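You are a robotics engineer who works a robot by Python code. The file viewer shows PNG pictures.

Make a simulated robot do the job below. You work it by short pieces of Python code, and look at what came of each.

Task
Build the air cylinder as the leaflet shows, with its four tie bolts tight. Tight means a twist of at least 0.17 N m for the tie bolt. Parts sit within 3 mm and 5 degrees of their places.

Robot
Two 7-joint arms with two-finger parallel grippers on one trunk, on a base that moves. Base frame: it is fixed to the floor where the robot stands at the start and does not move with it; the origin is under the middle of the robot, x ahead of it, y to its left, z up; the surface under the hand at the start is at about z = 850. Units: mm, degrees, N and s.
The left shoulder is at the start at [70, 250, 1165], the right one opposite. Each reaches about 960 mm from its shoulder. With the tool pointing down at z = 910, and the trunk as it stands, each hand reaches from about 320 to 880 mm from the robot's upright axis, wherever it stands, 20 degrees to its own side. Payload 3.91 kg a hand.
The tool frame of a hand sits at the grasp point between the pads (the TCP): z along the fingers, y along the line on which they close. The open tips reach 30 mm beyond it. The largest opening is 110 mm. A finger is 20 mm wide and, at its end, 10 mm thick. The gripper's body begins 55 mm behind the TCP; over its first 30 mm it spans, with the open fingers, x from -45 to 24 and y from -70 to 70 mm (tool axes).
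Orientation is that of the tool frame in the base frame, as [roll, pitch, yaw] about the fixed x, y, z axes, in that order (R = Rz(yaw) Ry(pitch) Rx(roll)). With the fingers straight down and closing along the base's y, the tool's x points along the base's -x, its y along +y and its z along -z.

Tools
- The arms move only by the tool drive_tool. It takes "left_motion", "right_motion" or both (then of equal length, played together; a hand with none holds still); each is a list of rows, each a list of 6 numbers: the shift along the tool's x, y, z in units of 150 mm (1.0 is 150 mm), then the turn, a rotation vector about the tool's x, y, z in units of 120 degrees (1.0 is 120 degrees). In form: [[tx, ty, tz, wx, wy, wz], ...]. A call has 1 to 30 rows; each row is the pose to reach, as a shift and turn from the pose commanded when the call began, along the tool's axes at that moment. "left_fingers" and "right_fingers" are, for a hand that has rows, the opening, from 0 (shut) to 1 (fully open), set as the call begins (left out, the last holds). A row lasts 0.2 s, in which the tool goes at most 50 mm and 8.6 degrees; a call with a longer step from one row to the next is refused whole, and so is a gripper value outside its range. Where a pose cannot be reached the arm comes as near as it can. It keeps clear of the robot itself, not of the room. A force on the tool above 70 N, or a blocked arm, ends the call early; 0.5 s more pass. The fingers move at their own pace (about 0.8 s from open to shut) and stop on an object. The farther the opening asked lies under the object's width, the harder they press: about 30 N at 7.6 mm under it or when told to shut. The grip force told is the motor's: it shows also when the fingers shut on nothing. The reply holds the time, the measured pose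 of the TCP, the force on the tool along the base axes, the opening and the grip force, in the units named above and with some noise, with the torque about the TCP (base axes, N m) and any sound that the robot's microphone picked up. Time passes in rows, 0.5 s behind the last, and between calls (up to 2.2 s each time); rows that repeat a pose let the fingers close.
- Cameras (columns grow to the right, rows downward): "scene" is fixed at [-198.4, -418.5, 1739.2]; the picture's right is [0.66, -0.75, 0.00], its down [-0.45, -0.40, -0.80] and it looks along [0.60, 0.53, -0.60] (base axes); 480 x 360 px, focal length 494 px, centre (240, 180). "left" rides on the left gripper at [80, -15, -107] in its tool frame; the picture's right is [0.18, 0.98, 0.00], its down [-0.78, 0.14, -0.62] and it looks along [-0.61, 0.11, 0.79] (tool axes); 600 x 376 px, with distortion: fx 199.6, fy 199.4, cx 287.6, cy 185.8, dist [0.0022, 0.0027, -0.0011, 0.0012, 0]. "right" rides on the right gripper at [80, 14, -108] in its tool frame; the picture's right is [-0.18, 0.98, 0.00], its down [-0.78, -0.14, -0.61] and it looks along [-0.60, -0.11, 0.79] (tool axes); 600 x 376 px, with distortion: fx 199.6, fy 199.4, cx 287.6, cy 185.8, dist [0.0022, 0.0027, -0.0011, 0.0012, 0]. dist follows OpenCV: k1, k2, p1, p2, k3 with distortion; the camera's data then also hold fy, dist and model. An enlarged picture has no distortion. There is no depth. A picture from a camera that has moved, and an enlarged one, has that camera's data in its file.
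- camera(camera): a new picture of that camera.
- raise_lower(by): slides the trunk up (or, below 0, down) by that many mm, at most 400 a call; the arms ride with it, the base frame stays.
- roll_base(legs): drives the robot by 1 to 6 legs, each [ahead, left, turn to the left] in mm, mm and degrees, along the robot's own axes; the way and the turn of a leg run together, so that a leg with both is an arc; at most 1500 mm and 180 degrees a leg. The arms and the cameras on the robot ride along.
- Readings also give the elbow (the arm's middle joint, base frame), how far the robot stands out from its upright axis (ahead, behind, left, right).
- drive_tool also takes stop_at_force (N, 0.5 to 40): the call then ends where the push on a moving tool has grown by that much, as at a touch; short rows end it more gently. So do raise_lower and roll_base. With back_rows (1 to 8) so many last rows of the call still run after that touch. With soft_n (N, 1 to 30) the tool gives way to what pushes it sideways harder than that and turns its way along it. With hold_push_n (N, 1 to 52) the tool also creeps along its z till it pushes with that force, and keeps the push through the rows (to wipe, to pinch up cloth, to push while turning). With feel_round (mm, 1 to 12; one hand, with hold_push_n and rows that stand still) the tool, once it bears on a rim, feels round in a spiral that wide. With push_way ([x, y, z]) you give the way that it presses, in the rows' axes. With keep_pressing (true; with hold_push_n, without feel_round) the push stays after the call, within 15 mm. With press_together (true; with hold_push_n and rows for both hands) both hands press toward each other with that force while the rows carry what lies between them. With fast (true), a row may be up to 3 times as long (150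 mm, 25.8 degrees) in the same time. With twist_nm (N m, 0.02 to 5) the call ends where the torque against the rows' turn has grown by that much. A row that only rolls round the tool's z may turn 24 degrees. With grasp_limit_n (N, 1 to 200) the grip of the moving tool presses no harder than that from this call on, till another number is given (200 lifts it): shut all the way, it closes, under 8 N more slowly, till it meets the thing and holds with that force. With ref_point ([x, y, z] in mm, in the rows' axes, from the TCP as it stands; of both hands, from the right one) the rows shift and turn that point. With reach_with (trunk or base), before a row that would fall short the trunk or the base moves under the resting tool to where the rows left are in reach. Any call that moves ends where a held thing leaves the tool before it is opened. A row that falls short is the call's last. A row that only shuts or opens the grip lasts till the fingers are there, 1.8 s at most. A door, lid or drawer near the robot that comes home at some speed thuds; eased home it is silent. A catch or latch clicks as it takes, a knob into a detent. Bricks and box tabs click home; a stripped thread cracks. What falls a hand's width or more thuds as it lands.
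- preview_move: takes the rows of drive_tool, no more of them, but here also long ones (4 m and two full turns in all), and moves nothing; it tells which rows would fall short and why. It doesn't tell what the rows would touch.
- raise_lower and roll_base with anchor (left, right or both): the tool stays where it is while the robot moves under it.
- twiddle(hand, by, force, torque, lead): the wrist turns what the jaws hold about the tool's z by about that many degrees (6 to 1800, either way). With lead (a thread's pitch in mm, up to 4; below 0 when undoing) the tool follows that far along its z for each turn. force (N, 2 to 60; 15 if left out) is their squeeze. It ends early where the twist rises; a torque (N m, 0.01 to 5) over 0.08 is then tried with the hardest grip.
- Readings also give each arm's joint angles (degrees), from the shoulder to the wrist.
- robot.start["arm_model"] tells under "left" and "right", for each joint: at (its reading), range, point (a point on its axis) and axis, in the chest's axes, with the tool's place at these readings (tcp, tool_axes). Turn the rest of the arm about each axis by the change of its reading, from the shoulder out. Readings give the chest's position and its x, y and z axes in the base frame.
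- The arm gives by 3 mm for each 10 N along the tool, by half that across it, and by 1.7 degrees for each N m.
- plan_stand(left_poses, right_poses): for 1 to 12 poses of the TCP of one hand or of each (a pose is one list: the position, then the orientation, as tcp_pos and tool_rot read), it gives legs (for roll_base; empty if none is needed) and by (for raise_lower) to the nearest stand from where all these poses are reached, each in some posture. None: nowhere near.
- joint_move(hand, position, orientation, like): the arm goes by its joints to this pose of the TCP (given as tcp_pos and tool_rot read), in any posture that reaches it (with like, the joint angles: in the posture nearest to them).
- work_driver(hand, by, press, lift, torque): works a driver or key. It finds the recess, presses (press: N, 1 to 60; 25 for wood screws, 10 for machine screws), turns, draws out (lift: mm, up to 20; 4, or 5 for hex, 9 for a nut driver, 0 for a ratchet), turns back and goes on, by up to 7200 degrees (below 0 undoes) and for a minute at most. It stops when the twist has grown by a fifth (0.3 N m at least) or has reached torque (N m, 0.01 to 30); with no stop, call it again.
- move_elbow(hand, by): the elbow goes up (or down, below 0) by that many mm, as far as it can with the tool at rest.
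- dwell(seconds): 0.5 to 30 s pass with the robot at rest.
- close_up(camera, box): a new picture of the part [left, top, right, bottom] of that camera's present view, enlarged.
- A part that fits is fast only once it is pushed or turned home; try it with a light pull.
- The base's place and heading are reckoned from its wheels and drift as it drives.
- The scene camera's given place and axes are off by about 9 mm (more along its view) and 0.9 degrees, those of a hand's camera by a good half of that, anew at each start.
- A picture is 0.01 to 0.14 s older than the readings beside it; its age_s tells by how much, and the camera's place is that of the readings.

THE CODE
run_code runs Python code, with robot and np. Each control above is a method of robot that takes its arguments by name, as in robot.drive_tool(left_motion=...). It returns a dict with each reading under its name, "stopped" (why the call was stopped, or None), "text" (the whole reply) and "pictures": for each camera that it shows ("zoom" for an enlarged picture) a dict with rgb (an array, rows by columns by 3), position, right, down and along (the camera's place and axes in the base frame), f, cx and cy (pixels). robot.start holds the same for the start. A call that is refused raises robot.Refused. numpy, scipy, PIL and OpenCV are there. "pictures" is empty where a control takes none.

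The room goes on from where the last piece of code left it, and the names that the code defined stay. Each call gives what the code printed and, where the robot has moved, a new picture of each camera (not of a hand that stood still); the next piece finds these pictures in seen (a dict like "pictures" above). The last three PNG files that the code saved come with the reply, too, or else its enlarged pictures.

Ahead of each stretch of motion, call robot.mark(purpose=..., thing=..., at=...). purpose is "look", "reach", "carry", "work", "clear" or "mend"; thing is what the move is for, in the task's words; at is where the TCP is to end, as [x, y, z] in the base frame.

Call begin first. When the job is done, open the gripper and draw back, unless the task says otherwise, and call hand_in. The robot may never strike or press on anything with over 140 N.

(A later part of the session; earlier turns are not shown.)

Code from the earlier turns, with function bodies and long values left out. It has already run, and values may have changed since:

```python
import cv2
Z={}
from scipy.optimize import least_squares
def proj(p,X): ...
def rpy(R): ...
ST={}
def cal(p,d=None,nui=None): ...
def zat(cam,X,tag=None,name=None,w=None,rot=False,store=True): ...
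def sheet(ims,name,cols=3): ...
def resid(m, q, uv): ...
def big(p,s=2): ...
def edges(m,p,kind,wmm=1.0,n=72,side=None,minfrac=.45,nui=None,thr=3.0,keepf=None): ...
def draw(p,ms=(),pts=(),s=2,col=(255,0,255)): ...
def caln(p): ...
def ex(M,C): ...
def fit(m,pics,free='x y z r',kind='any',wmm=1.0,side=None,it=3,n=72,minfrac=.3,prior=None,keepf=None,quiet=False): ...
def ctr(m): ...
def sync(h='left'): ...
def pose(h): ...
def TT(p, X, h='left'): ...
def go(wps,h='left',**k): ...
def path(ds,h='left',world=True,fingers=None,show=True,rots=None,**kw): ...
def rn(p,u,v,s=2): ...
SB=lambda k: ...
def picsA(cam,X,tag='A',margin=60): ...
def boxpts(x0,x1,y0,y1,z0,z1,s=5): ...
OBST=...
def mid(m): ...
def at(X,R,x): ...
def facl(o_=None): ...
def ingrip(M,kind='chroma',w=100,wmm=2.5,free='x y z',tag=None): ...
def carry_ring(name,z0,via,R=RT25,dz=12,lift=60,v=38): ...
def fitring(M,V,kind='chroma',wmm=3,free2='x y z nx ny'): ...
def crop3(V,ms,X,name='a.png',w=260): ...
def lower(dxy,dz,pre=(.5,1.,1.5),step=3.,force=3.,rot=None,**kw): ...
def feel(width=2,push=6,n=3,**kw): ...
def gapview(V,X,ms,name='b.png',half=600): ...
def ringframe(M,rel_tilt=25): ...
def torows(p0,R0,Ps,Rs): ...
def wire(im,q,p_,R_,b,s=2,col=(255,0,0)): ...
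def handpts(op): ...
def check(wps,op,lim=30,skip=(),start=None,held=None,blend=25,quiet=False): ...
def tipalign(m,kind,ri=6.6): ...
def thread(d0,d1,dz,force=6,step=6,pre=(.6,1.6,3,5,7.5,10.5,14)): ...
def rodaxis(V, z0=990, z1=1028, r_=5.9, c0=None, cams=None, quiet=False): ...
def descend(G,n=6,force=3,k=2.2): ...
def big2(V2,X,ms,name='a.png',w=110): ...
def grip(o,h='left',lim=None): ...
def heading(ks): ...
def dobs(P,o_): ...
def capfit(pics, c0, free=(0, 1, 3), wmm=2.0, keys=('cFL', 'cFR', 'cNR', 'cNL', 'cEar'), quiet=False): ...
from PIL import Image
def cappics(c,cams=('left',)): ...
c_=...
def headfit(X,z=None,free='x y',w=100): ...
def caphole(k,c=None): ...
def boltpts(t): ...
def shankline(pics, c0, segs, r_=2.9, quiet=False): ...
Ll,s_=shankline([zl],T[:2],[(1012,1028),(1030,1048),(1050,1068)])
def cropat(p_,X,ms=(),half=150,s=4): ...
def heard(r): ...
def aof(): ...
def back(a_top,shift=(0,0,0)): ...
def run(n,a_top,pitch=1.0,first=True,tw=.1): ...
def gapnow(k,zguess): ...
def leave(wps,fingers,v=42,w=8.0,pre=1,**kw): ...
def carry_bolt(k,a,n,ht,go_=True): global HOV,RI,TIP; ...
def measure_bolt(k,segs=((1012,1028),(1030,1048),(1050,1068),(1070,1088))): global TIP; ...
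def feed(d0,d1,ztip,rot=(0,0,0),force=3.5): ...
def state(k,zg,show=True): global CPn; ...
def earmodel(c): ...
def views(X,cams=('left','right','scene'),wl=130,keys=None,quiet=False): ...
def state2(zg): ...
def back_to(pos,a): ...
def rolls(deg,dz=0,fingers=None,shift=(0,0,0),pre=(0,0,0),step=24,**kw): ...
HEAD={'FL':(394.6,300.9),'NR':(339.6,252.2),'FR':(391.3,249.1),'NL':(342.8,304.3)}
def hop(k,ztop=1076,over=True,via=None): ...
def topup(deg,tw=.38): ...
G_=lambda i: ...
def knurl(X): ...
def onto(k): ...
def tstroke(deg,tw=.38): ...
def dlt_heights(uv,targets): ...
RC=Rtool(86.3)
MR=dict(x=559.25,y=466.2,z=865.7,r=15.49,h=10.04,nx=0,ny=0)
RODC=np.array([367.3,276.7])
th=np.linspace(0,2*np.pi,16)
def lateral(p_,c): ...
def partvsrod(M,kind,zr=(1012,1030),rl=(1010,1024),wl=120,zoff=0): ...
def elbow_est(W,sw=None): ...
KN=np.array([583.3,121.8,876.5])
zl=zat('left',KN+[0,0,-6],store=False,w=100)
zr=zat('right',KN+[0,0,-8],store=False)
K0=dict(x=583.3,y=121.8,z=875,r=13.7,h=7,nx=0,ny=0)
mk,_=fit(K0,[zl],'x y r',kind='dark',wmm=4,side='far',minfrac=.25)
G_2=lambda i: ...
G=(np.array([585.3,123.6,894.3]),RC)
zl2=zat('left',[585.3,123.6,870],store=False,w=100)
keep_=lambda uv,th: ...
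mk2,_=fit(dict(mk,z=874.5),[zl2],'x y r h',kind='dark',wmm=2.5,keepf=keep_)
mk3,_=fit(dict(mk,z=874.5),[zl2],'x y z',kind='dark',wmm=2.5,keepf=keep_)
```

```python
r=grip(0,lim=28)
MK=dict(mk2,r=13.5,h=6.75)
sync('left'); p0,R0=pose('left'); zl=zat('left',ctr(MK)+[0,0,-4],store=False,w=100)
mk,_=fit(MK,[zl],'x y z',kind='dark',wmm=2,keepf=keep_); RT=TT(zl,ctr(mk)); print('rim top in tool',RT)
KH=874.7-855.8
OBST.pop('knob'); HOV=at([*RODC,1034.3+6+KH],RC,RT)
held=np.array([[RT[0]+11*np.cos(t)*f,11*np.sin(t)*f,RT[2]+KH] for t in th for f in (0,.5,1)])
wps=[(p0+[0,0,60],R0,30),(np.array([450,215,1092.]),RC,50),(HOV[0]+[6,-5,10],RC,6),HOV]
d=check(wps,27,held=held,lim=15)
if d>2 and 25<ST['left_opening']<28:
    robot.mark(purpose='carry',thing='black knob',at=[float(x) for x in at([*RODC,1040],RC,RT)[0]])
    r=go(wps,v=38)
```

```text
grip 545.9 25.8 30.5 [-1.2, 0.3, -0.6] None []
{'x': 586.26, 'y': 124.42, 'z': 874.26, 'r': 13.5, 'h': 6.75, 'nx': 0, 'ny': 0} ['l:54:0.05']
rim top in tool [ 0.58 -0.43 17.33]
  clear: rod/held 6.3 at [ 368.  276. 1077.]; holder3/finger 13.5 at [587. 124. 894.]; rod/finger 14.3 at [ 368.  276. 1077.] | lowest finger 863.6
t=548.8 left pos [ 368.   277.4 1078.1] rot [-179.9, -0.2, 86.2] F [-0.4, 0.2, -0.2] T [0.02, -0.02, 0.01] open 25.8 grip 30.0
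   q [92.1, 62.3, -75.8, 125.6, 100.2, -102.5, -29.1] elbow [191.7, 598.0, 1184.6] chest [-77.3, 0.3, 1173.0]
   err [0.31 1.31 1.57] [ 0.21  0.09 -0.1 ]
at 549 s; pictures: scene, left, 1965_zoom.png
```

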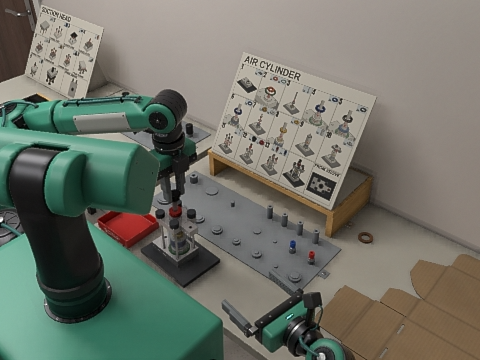

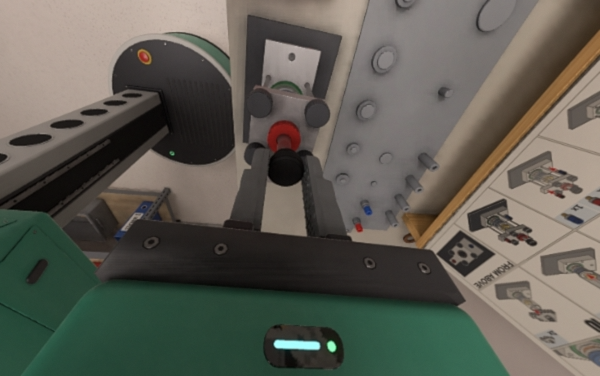

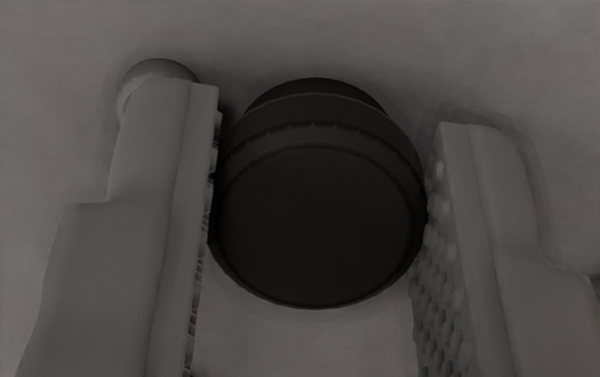

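```python
sync('left'); p,R=pose('left'); print(p,rpy(R)); X=p+R@RT
zl=zat('left',X+[0,0,-22],store=False,w=120)
mk,_=fit(dict(MK,x=X[0],y=X[1],z=X[2]),[zl],'x y z',kind='dark',wmm=2,keepf=keep_); print('rim top in tool',TT(zl,ctr(mk)))
zc=zat('left',[367,277,1005],store=False,w=100)
mc,_=fit(dict(MR,x=366.6,y=277,z=1007.6),[zc],'x y z',kind='chroma',wmm=3,keepf=lambda uv,th: np.abs(np.angle(np.exp(1j*(th-np.radians(86.3)))))<np.radians(125))
ph=[headfit([*HEAD[k],1003.2],free='x y z')[0] for k in ('FL','NL')]; print('boss from heads',np.mean([ctr(h) for h in ph],0)-[1.59,25.95,0])
al=rodaxis({'left':zc},1010,1018,c0=ctr(mc)[:2])
print('knob - collar',ctr(mk)[:2]-ctr(mc)[:2])
V={c:zat(c,X+[0,0,-20],store=False) for c in ('right','scene')}
ar=rodaxis(V,1016,1030,c0=RODC)
kb=dict(x=X[0],y=X[1],z=X[2]-KH,r=10.5,nx=0,ny=0)
for c in V:
    a=rodaxis({c:V[c]},1016,1030,c0=RODC,quiet=True)
    k_=rodaxis({c:V[c]},X[2]-KH+1.2,X[2]-KH+5,r_=10.5,c0=X[:2]); n=lateral(V[c],a); print(c,n,'off',(k_-a)@n)
sheet([G_2(draw(zl,[mk,mc],s=1))]+[G_2(draw(V[c],[kb,dict(x=ar[0],y=ar[1],z=1034,r=5.9,nx=0,ny=0)],s=1)) for c in V],'a.png',cols=3)
sheet([G_2(cropat(V[c],X+[0,0,-20])) for c in V],'b.png',cols=2)
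```

```text
[ 367.97  277.23 1077.21] [-179.91   -0.05   86.26]
{'x': 367.53, 'y': 277.84, 'z': 1059.81, 'r': 13.5, 'h': 6.75, 'nx': 0, 'ny': 0} ['l:53:0.03']
rim top in tool [ 0.57 -0.45 17.41]
{'x': 365.81, 'y': 276.35, 'z': 1006.21, 'r': 15.49, 'h': 10.04, 'nx': 0, 'ny': 0} ['l:50:0.02']
{'x': 393.09, 'y': 301.24, 'z': 1002.99, 'r': 10.9, 'h': 12.8, 'nx': 0, 'ny': 0} ['l:72:0.04']
{'x': 341.71, 'y': 304.54, 'z': 1003.38, 'r': 10.9, 'h': 12.8, 'nx': 0, 'ny': 0} ['l:59:0.08']
boss from heads [ 365.81  276.94 1003.19]
axis [366.16 276.38] [('left', np.float64(0.0), np.float64(6.05))]
knob - collar [1.72 1.49]
axis [366.51 275.89] [('right', np.float64(0.05), np.float64(5.9)), ('scene', np.float64(-0.05), np.float64(5.95))]
axis [368.4  277.71] [('right', np.float64(0.0), np.float64(10.75))]
right [-0.99  0.16] off -1.5148932886769482
axis [369.72 276.08] [('scene', np.float64(-0.8), np.float64(10.2))]
scene [-0.77  0.63] off -2.4162992151765015
at 549 s; pictures: a.png, b.png
```

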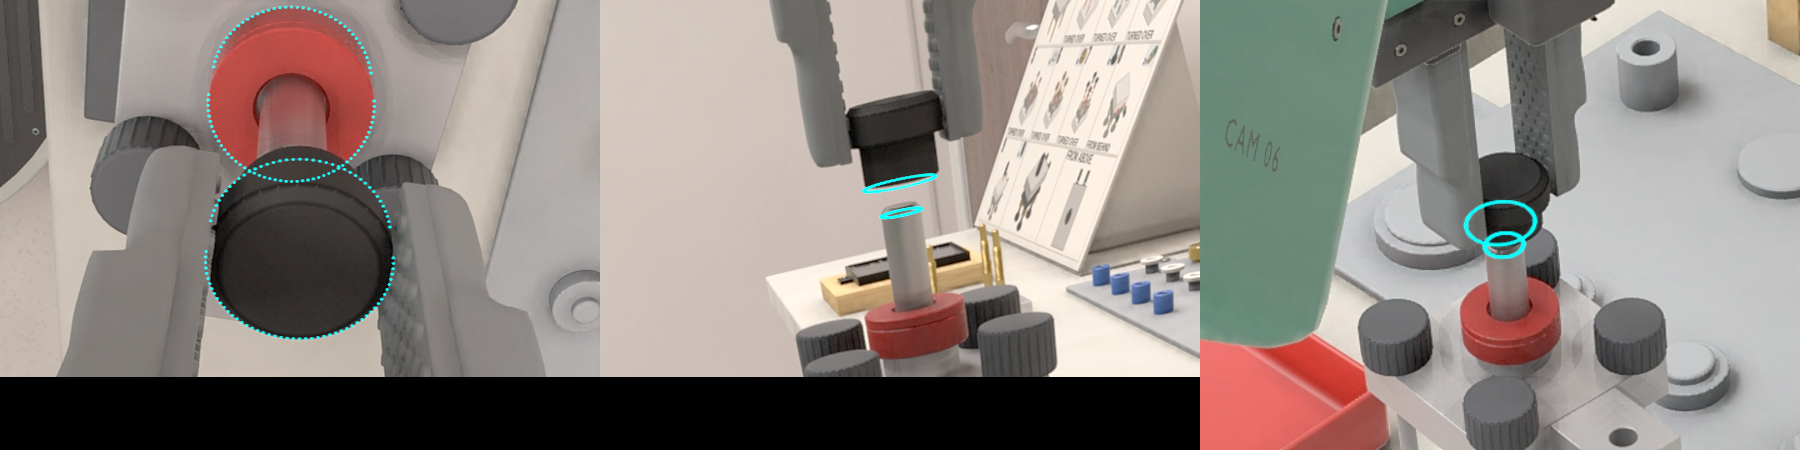

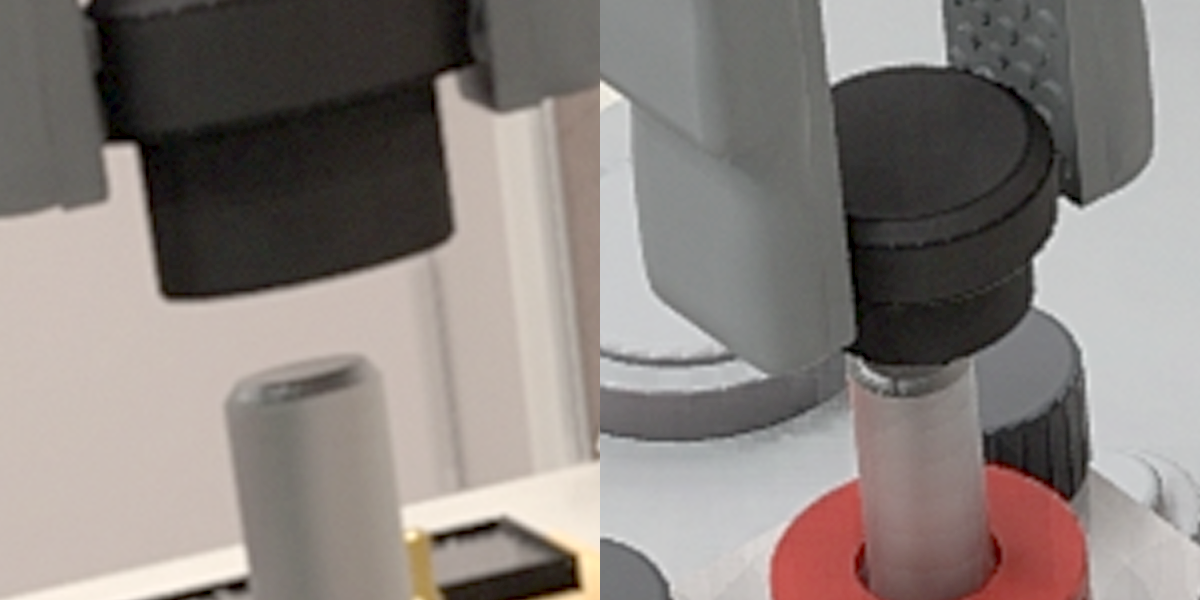

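```python
zs_=V['scene']; q=caln(zs_)
def arcs(m,p_,f,kind='dark'): return edges(m,p_,kind,1.5,120,minfrac=.05,keepf=f)
u0,v0=proj(q,ctr(mk))
mrim=dict(mk,h=0); E1=arcs(mrim,zs_,lambda uv,th:(uv[:,1]<v0-12)&(uv[:,0]>u0-8)&(uv[:,0]<u0+8))
mbot=dict(mk,z=mk['z']-KH,r=10.7,h=0); u1,v1=proj(q,ctr(mbot)); E2=arcs(mbot,zs_,lambda uv,th:(uv[:,1]>v1-1)&(uv[:,0]>u1-12))
mlow=dict(mk,z=mk['z']-6.75,h=0); u2,v2=proj(q,ctr(mlow)); E3=arcs(mlow,zs_,lambda uv,th:(uv[:,0]>u2+31)&(uv[:,1]>v2))
for zfix in (0,.7):
    s=least_squares(lambda x:np.concatenate([resid(dict(m,x=x[0],y=x[1],z=m['z']+zfix),q,E) for m,E in ((mrim,E1),(mbot,E2),(mlow,E3)) if E is not None]),[mk['x'],mk['y']],loss='soft_l1',f_scale=.1); print('knob scene',zfix,s.x,np.std(s.fun))
mcs,_=fit(dict(MR,x=367,y=276.5,z=1007.3),[zs_],'x y',kind='chroma',wmm=2); mcs2,_=fit(mcs,[zs_,V['right']],'x y z',kind='chroma',wmm=2)
a=rodaxis({'scene':zs_},1016,1024,c0=[366.8,276.3]); n=lateral(zs_,a); print('off to rod',(s.x-a)@n,'off to collar',(s.x-ctr(mcs)[:2])@n)
Image.fromarray(G_2(draw(zs_,[mcs],[E1,E2,E3],s=3))[300:900,450:1050]).save('a.png')
```

```text
knob scene 0 [367.04 276.92] 0.5996495530339451
knob scene 0.7 [366.49 276.26] 0.5988540265011786
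{'x': 367.6, 'y': 277.36, 'z': 1007.3, 'r': 15.49, 'h': 10.04, 'nx': 0, 'ny': 0} ['s:63:0.12']
{'x': 366.22, 'y': 275.61, 'z': 1009.21, 'r': 15.49, 'h': 10.04, 'nx': 0, 'ny': 0} ['s:63:0.15', 'r:51:0.08']
axis [366.8 276.3] [('scene', np.float64(0.0), np.float64(6.05))]
off to rod 0.21465877674393816 off to collar 0.16166720231230047
at 549 s; pictures: a.png
```

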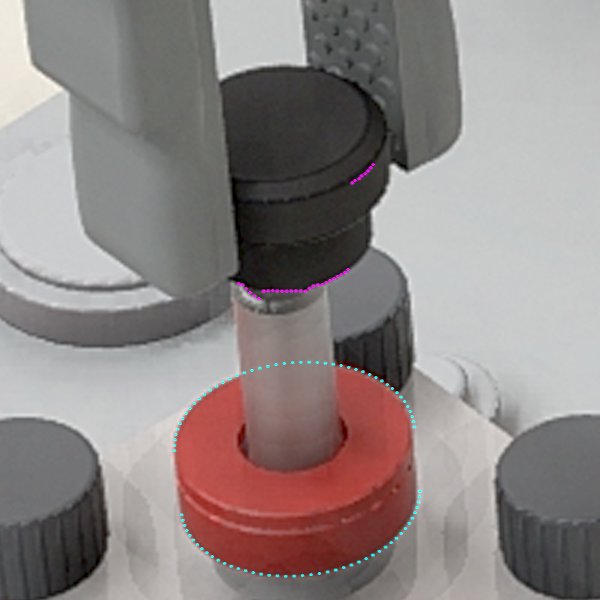

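```python
r=path([[-1.6,-.9,-z] for z in (.7,2,3.5,5,6.2,7.4,8.6,10,12)],stop_at_force=4)
if not r['stopped']:
    robot.mark(purpose='work',thing='black knob',at=[366.4,276.3,1057.])
    r=path([[0,0,-z] for z in (1.5,3,4.5,6,7,8,9,10,11,12,13)],stop_at_force=14); print(heard(r))
```

```text
t=551.5 left pos [ 365.7  278.2 1065.4] rot [-179.9, -0.3, 86.3] F [-1.2, 3.0, 1.0] T [0.1, 0.03, -0.01] open 25.8 grip 29.9
   q [90.8, 62.5, -76.2, 126.3, 98.9, -101.6, -28.9] elbow [189.0, 595.7, 1181.5] chest [-77.5, 0.6, 1173.0]
   err [-0.67  1.87  0.19] [ 0.25 -0.01  0.04]
t=554.0 left pos [ 366.3  278.6 1062.7] rot [-180.0, -0.3, 85.9] F [0.8, 0.5, 0.5] T [0.08, -0.03, -0.02] open 25.8 grip 29.8
   q [90.3, 62.6, -76.3, 126.5, 98.3, -101.3, -29.4] elbow [191.1, 594.1, 1180.1] chest [-77.5, 0.5, 1172.8]
   err [-0.07  2.27 10.49] [ 0.25 -0.11 -0.36]
   >> stopped in row 10 (left hand): the force on the tool changed by as much as was asked; the commanded pose now lies on the row's line, as far along as the tool got ['heard: snap', "stopped in row 10 (left hand): the force on the tool changed by as much as was asked; the commanded pose now lies on the row's line, as far along as the tool got"]
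['heard: snap']
at 554 s; pictures: scene, left
```

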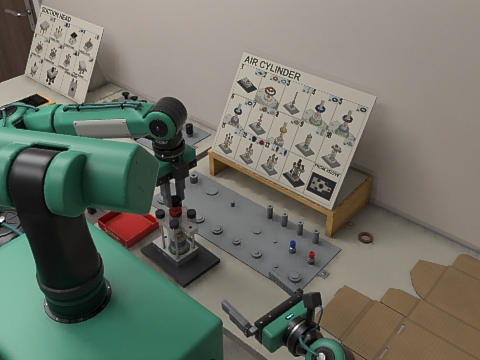

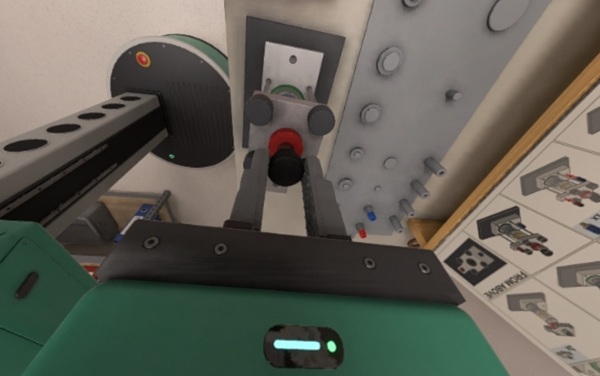

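```python
sync('left'); p,R=pose('left'); print(p,rpy(R)); X=p+R@RT
zl=zat('left',X+[0,0,-12],store=False,w=120)
mk,_=fit(dict(MK,x=X[0],y=X[1],z=X[2]),[zl],'x y z',kind='dark',wmm=2,keepf=keep_); print('rim top in tool',TT(zl,ctr(mk)))
ph=[headfit([*HEAD[k],1003.2],free='x y z')[0] for k in ('FL','NL')]; print('rim top over heads',mk['z']-np.mean([h['z'] for h in ph]))
sheet([G_2(draw(zl,[mk],s=1)),G_2(zat('right',X+[0,0,-15],store=False,w=70)['rgb']),G_2(zat('scene',X+[0,0,-15],store=False,w=60)['rgb'])],'a.png',cols=3)
```

```text
[ 365.47  276.58 1062.11] [-179.99   -0.21   85.99]
{'x': 365.07, 'y': 277.22, 'z': 1044.65, 'r': 13.5, 'h': 6.75, 'nx': 0, 'ny': 0} ['l:51:0.04']
rim top in tool [ 0.55 -0.44 17.46]
{'x': 392.37, 'y': 300.31, 'z': 1003.59, 'r': 10.9, 'h': 12.8, 'nx': 0, 'ny': 0} ['l:72:0.04']
{'x': 341.01, 'y': 303.47, 'z': 1003.73, 'r': 10.9, 'h': 12.8, 'nx': 0, 'ny': 0} ['l:59:0.07']
rim top over heads 40.99405096240412
at 554 s; pictures: a.png
```

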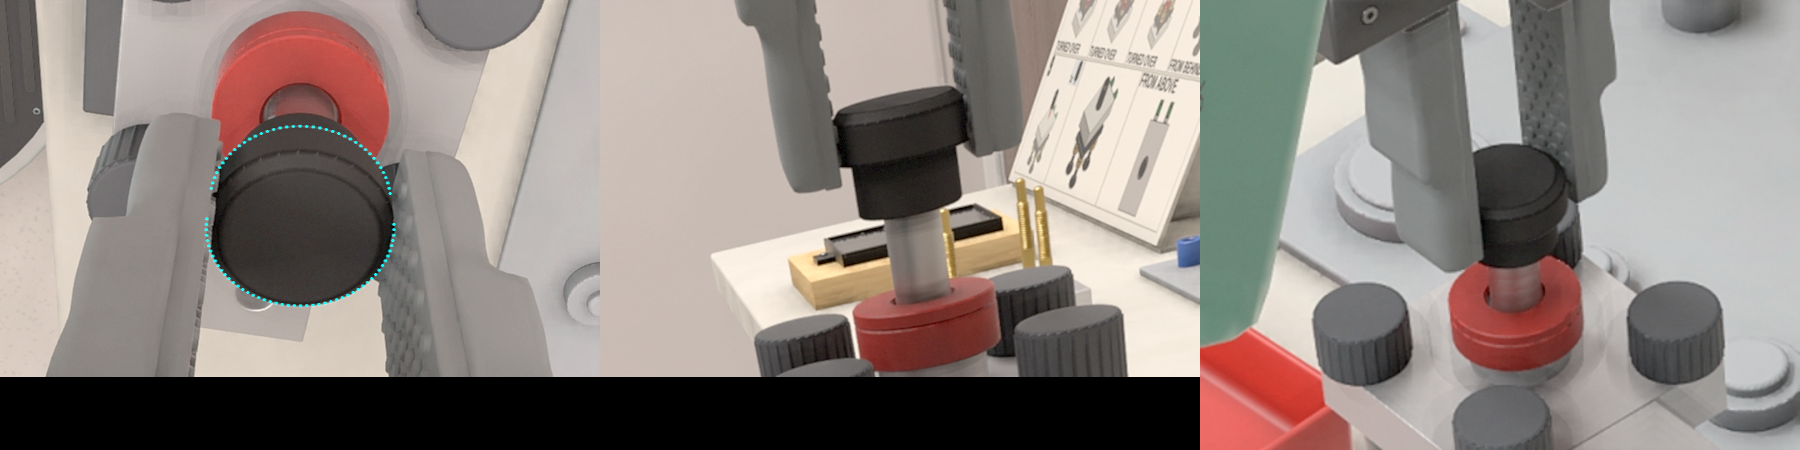

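```python
LZ=robot.close_up(camera='right',box=[500,10,580,60])['pictures']['zoom']
L2=np.array(Image.fromarray(np.clip(LZ['rgb']*1.35,0,255).astype(np.uint8)).resize((LZ['rgb'].shape[1]*2,LZ['rgb'].shape[0]*2),Image.BICUBIC))
# rectify: the leaflet's plane, from its known lean
q=cal(LZ)
def onleaf(u,v):
    d=q['along']+q['right']*(u-q['cx'])/q['f']+q['down']*(v-q['cy'])/q['f']; n=np.array([1,0,-.30]); t=(670-.30*940-q['position']@n)/(d@n); return q['position']+t*d
c_=onleaf(225,205); print(c_)
up_=np.array([.30,0,1])/np.hypot(.3,1); s_=.085
gy,gx=np.mgrid[0:1200,0:1000]; P=c_+((gx-500)*s_)[...,None]*np.array([0,-1,0])+((600-gy)*s_)[...,None]*up_
uv=proj(q,P.reshape(-1,3)).reshape(1200,1000,2).astype(np.float32)
LR=np.clip(cv2.remap(LZ['rgb'],uv[...,0],uv[...,1],cv2.INTER_CUBIC)*1.35,0,255).astype(np.uint8)
Image.fromarray(LR).save('a.png')
```

```text
Traceback (most recent call last):
  File "code227", line 4, in <module>
    q=cal(LZ)
  File "code17", line 5, in cal
    d=CAL[p['cam']] if d is None else d
          ~^^^^^^^
KeyError: 'cam'
at 554 s; pictures: 1996_zoom.png
```

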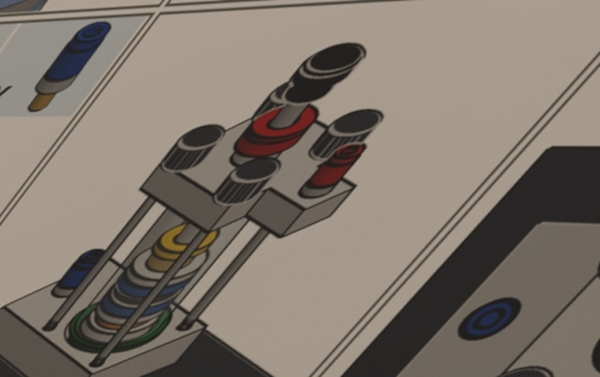

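```python
LZ['cam']='right'; LZ['tag']=None
q=cal(LZ)
def onleaf(u,v):
    d=q['along']+q['right']*(u-q['cx'])/q['f']+q['down']*(v-q['cy'])/q['f']; n=np.array([1,0,-.30]); t=(670-.30*940-q['position']@n)/(d@n); return q['position']+t*d
c_=onleaf(225,205); print(c_)
up_=np.array([.30,0,1])/np.hypot(.3,1); s_=.085
gy,gx=np.mgrid[0:1200,0:1000]; P=c_+((gx-500)*s_)[...,None]*np.array([0,-1,0])+((600-gy)*s_)[...,None]*up_
uv=proj(q,P.reshape(-1,3)).reshape(1200,1000,2).astype(np.float32)
LR=np.clip(cv2.remap(LZ['rgb'],uv[...,0],uv[...,1],cv2.INTER_CUBIC)*1.35,0,255).astype(np.uint8)
Image.fromarray(LR).save('a.png')
```

```text
[ 688.41  156.92 1001.38]
at 554 s; pictures: a.png
```

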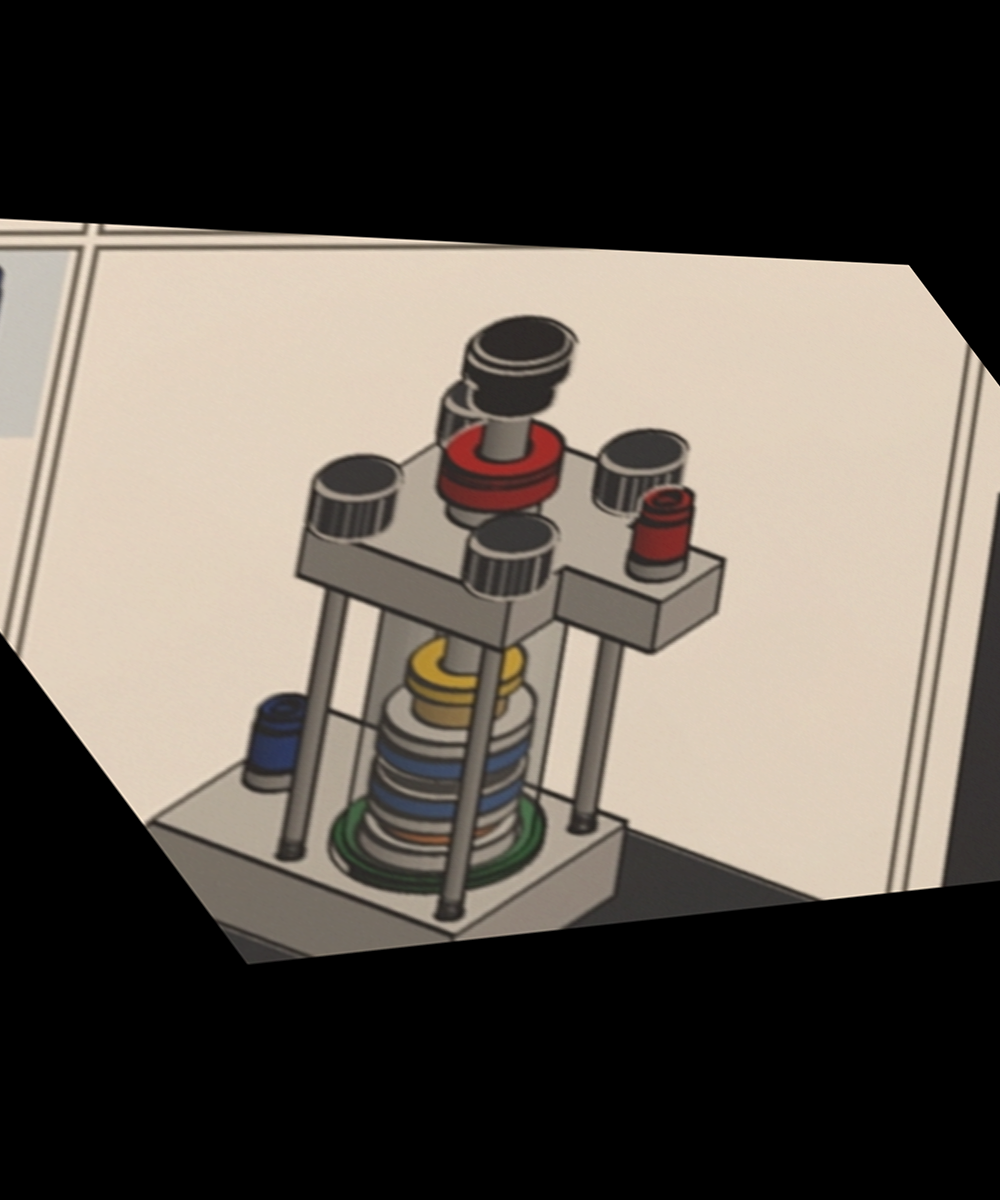

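```python
Xs=np.array([(-25.95,25.95,886),(-25.95,-25.95,886),(25.95,-25.95,886),(-25.95,25.95,1003.5),(-25.95,-25.95,1003.5),(25.95,-25.95,1003.5),(0,53.7,886),(0,-53.7,989.5)],float)
Us=np.array([(290,852),(450,913),(581,825),(358,475),(514,534),(645,450),(268,777),(657,565)],float)
Xn=np.c_[(Xs-[0,0,950])/50,np.ones(len(Xs))]; A=[]
for x,(u,v) in zip(Xn,Us/500): A+=[np.r_[x,0*x,-u*x],np.r_[0*x,x,-v*x]]
PL=np.linalg.svd(np.array(A))[2][-1].reshape(3,4)
prl=lambda Q:(lambda h:h[:,:2]/h[:,2:])(np.c_[(np.atleast_2d(Q)-[0,0,950])/50,np.ones(len(np.atleast_2d(Q)))]@PL.T)*500
print(np.linalg.norm(prl(Xs)-Us,axis=1).round(1),PL[2]/PL[2,3])
t_=np.linspace(0,2*np.pi,70); ring=lambda x,y,z,r:prl(np.c_[x+r*np.cos(t_),y+r*np.sin(t_),z+0*t_])
S=3; im0=cv2.resize(np.clip((LR/255.)**.6*255,0,255).astype(np.uint8),None,fx=S,fy=S,interpolation=cv2.INTER_CUBIC)
def ov(rs):
    im=im0.copy()
    for r_ in rs:
        for u,v in ring(*r_): cv2.circle(im,(int((u+.5)*S),int((v+.5)*S)),1,(0,255,255),-1)
    return im[290*S:620*S,400*S:620*S]
base=[(0,0,1007.6,15.5),(0,0,997.6,15.5),(-25.95,-25.95,1003.5,10.9),(-25.95,-25.95,989.5,10.9)]
kn=lambda z:[(0,0,z,13.5),(0,0,z-6.75,13.5),(0,0,z-18.9,10.7)]
Image.fromarray(np.hstack([ov([]),ov(base+kn(1044.5)),ov(kn(1040.5))])).save('a.png')
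```

```text
[1.3 0.8 0.7 0.5 1.4 1.4 0.9 1.4] [0.   0.   0.01 1.  ]
at 554 s; pictures: a.png
```

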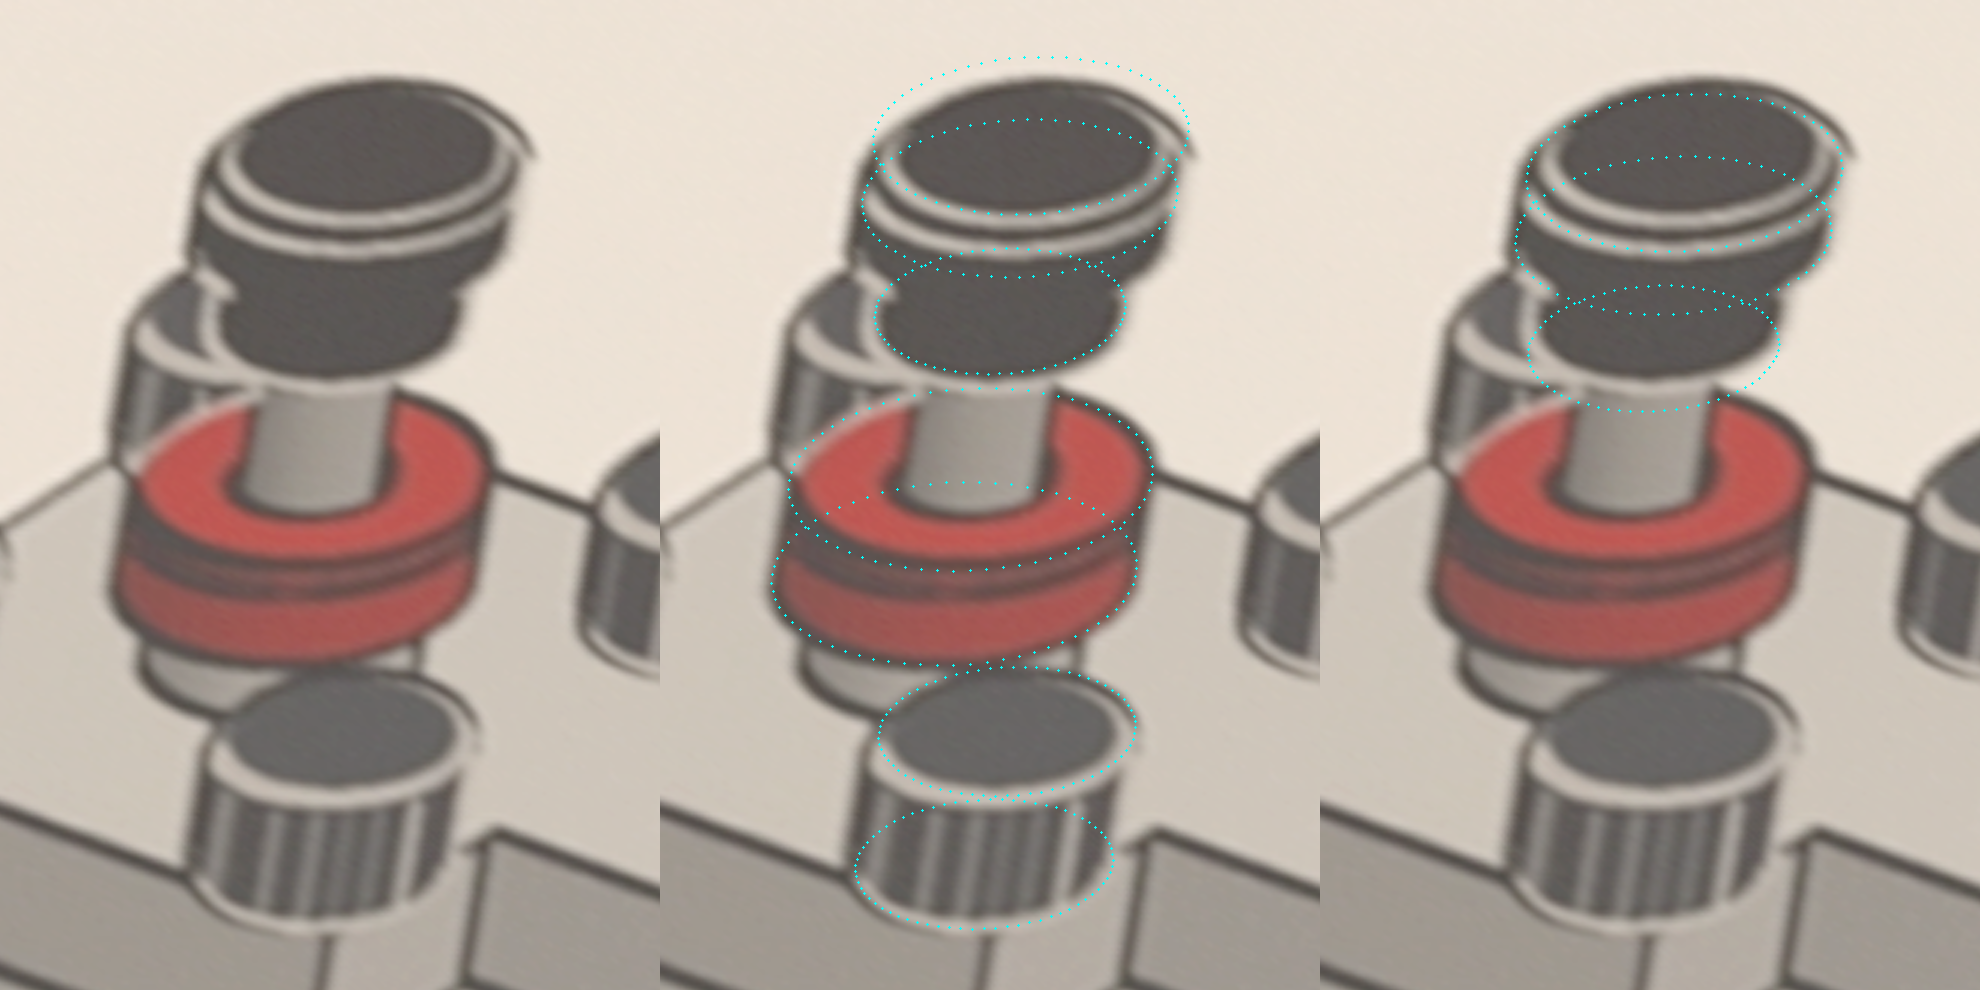

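```python
zr=zat('right',[367,276.5,1022],store=False,w=70); zs_=zat('scene',[367,276.5,1022],store=False,w=60)
mcs2,_=fit(dict(MR,x=366.8,y=276.3,z=1008),[zs_,zr],'x y z',kind='chroma',wmm=2)
x_,y_,z_=ctr(mcs2); dz=z_-1007.6
R_=lambda z,r:dict(x=x_,y=y_,z=z+dz,r=r,nx=0,ny=0)
ms=[R_(1007.6,15.5),R_(997.6,15.5),R_(1040.5,13.8),R_(1033.7,13.8),R_(1024.7,10.7)]
Image.fromarray(G_2(draw(zr,ms,s=2))).save('a.png'); Image.fromarray(G_2(draw(zs_,ms,s=2))).save('b.png')
```

```text
{'x': 366.08, 'y': 275.45, 'z': 1009.3, 'r': 15.49, 'h': 10.04, 'nx': 0, 'ny': 0} ['s:61:0.13', 'r:49:0.10']
at 554 s; pictures: a.png, b.png
```

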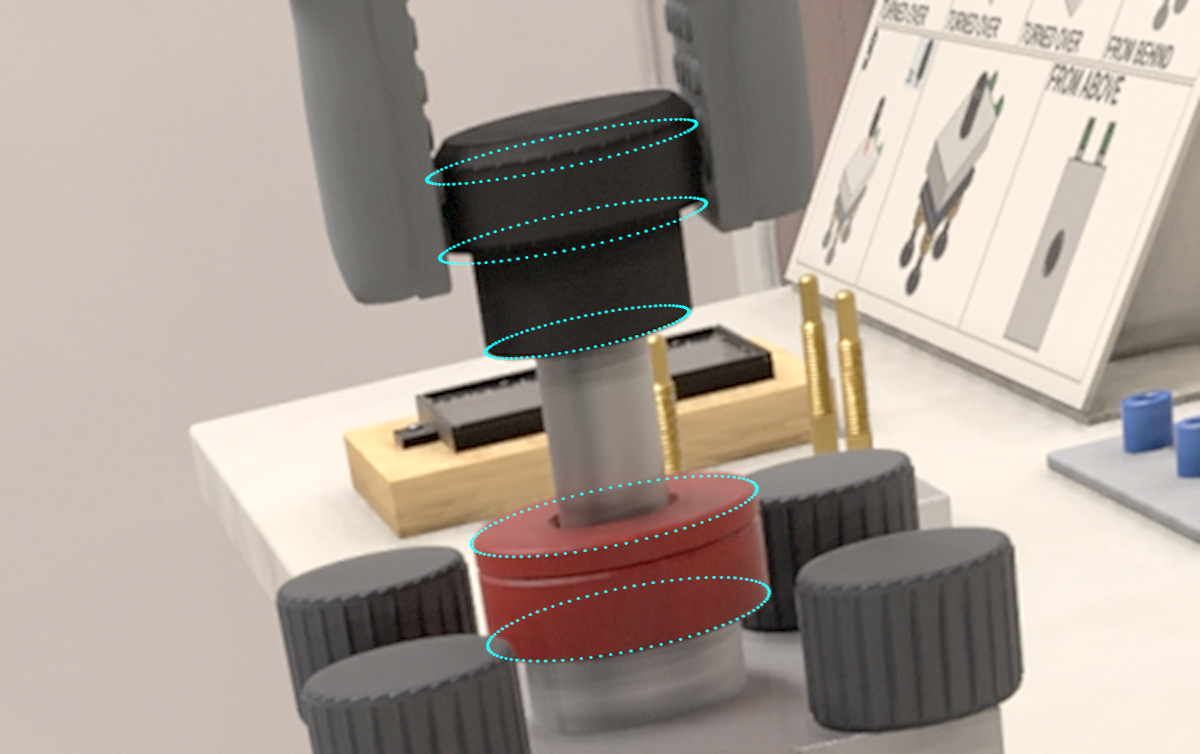

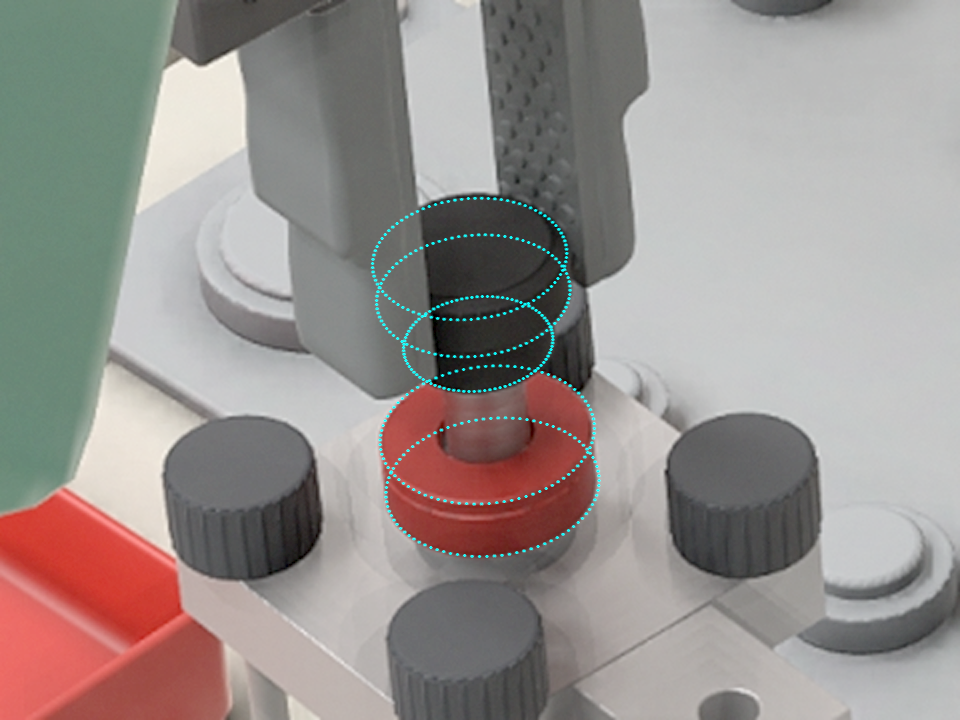

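```python
FIT={}; ims=[]
for nm,xy,keys in (('blue',(563,73),('L3bfit','L4bfit')),('red',(563,19),('L3rfit','L4rfit'))):
    zr=zat('right',[*xy,876],store=False); zs_=zat('scene',[*xy,876],store=False)
    m0=dict(x=xy[0],y=xy[1],z=886,r=7.0,h=16.5,nx=0,ny=0)
    m_,_=fit(m0,[zr,zs_],'x y z',kind='chroma',wmm=4,quiet=True); m_,_=fit(m_,[zr,zs_],'x y z r h',kind='chroma',wmm=1.5)
    for k in keys: fit(m_,[Z[k]],'x y',kind='chroma',wmm=3)
    FIT[nm]=m_; ims+=[cropat(zr,mid(m_),[m_],s=3),cropat(zs_,mid(m_),[m_],s=4)]
sheet(ims,'a.png',cols=2)
```

```text
{'x': 611.45, 'y': 103.24, 'z': 836.9, 'r': 7.08, 'h': 16.23, 'nx': 0, 'ny': 0} ['s:72:0.01']
no edges
no edges
{'x': 563.19, 'y': 15.55, 'z': 892.09, 'r': 6.62, 'h': 15.44, 'nx': 0, 'ny': 0} ['r:58:0.21', 's:72:0.01']
{'x': 564.85, 'y': 17.03, 'z': 892.09, 'r': 6.62, 'h': 15.44, 'nx': 0, 'ny': 0} ['l:71:0.03']
{'x': 563.22, 'y': 16.28, 'z': 892.09, 'r': 6.62, 'h': 15.44, 'nx': 0, 'ny': 0} ['l:72:0.12']
at 554 s; pictures: a.png
```

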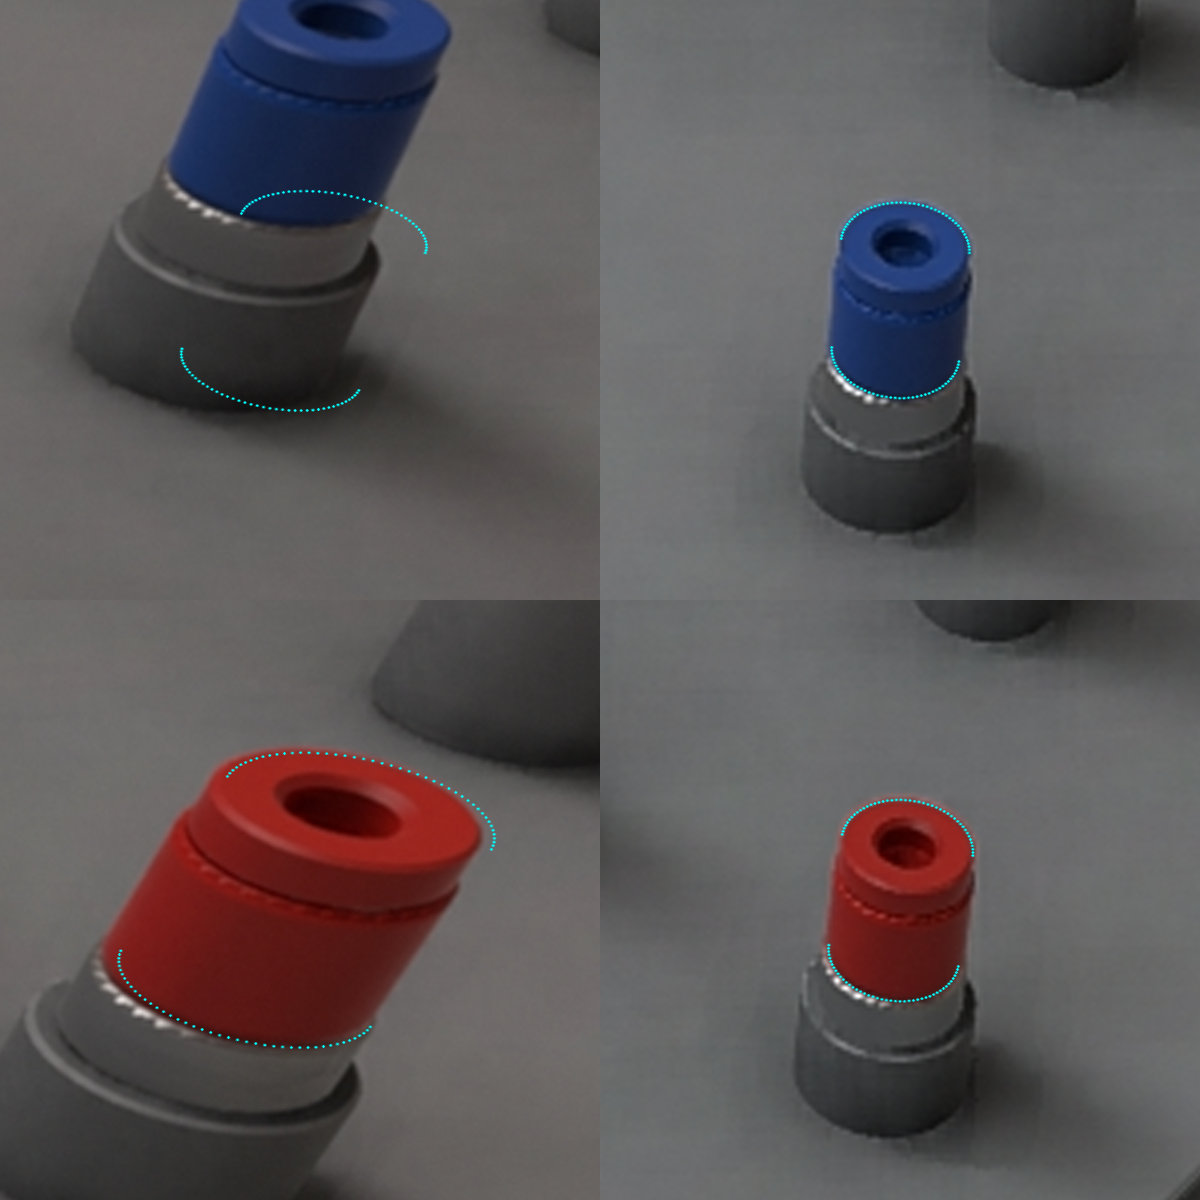

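```python
ims=[]
for nm,xy,keys in (('blue',(563.8,70.5),('L3bfit','L4bfit','L5bfit')),('red',(564,16.5),('L3rfit','L4rfit'))):
    zr=zat('right',[*xy,880],store=False); zs_=zat('scene',[*xy,880],store=False)
    m0=dict(x=xy[0],y=xy[1],z=891,r=6.7,h=15.5,nx=0,ny=0)
    ps=[zs_,Z[keys[0]]]
    m_,_=fit(m0,ps,'x y z',kind='chroma',wmm=4,quiet=True); m_,_=fit(m_,ps,'x y z r h',kind='chroma',wmm=1.5)
    for k in keys: fit(m_,[Z[k]],'x y',kind='chroma',wmm=3)
    # the holder's foot on the tray
    hm,_=fit(dict(x=m_['x'],y=m_['y'],z=855.8,r=8.8,nx=0,ny=0),[zs_],'x y r',kind='dark',wmm=2,side='near',minfrac=.2)
    FIT[nm]=m_; ims+=[cropat(zr,mid(m_)-[0,0,8],[m_],s=2),cropat(zs_,mid(m_)-[0,0,8],[m_,hm,dict(hm,z=866)],s=4)]
ims.append(draw(Z['L5bfit'],[FIT['blue']],s=1))
sheet(ims,'a.png',cols=3)
```

```text
{'x': 564.47, 'y': 72.95, 'z': 890.13, 'r': 6.92, 'h': 14.8, 'nx': 0, 'ny': 0} ['s:72:0.10', 'l:61:0.06']
{'x': 564.56, 'y': 72.86, 'z': 890.13, 'r': 6.92, 'h': 14.8, 'nx': 0, 'ny': 0} ['l:72:0.07']
{'x': 563.25, 'y': 73.98, 'z': 890.13, 'r': 6.92, 'h': 14.8, 'nx': 0, 'ny': 0} ['l:72:0.52']
{'x': 565.24, 'y': 74.09, 'z': 890.13, 'r': 6.92, 'h': 14.8, 'nx': 0, 'ny': 0} ['l:72:0.06']
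{'x': 565.68, 'y': 73.91, 'z': 855.8, 'r': 8.94, 'nx': 0, 'ny': 0} ['s:36:0.01']
{'x': 564.97, 'y': 16.45, 'z': 889.95, 'r': 6.75, 'h': 15.17, 'nx': 0, 'ny': 0} ['s:72:0.09', 'l:70:0.04']
{'x': 564.98, 'y': 16.43, 'z': 889.95, 'r': 6.75, 'h': 15.17, 'nx': 0, 'ny': 0} ['l:71:0.05']
{'x': 563.33, 'y': 16.14, 'z': 889.95, 'r': 6.75, 'h': 15.17, 'nx': 0, 'ny': 0} ['l:72:0.11']
{'x': 566.09, 'y': 17.04, 'z': 855.8, 'r': 8.96, 'nx': 0, 'ny': 0} ['s:32:0.01']
at 554 s; pictures: a.png
```

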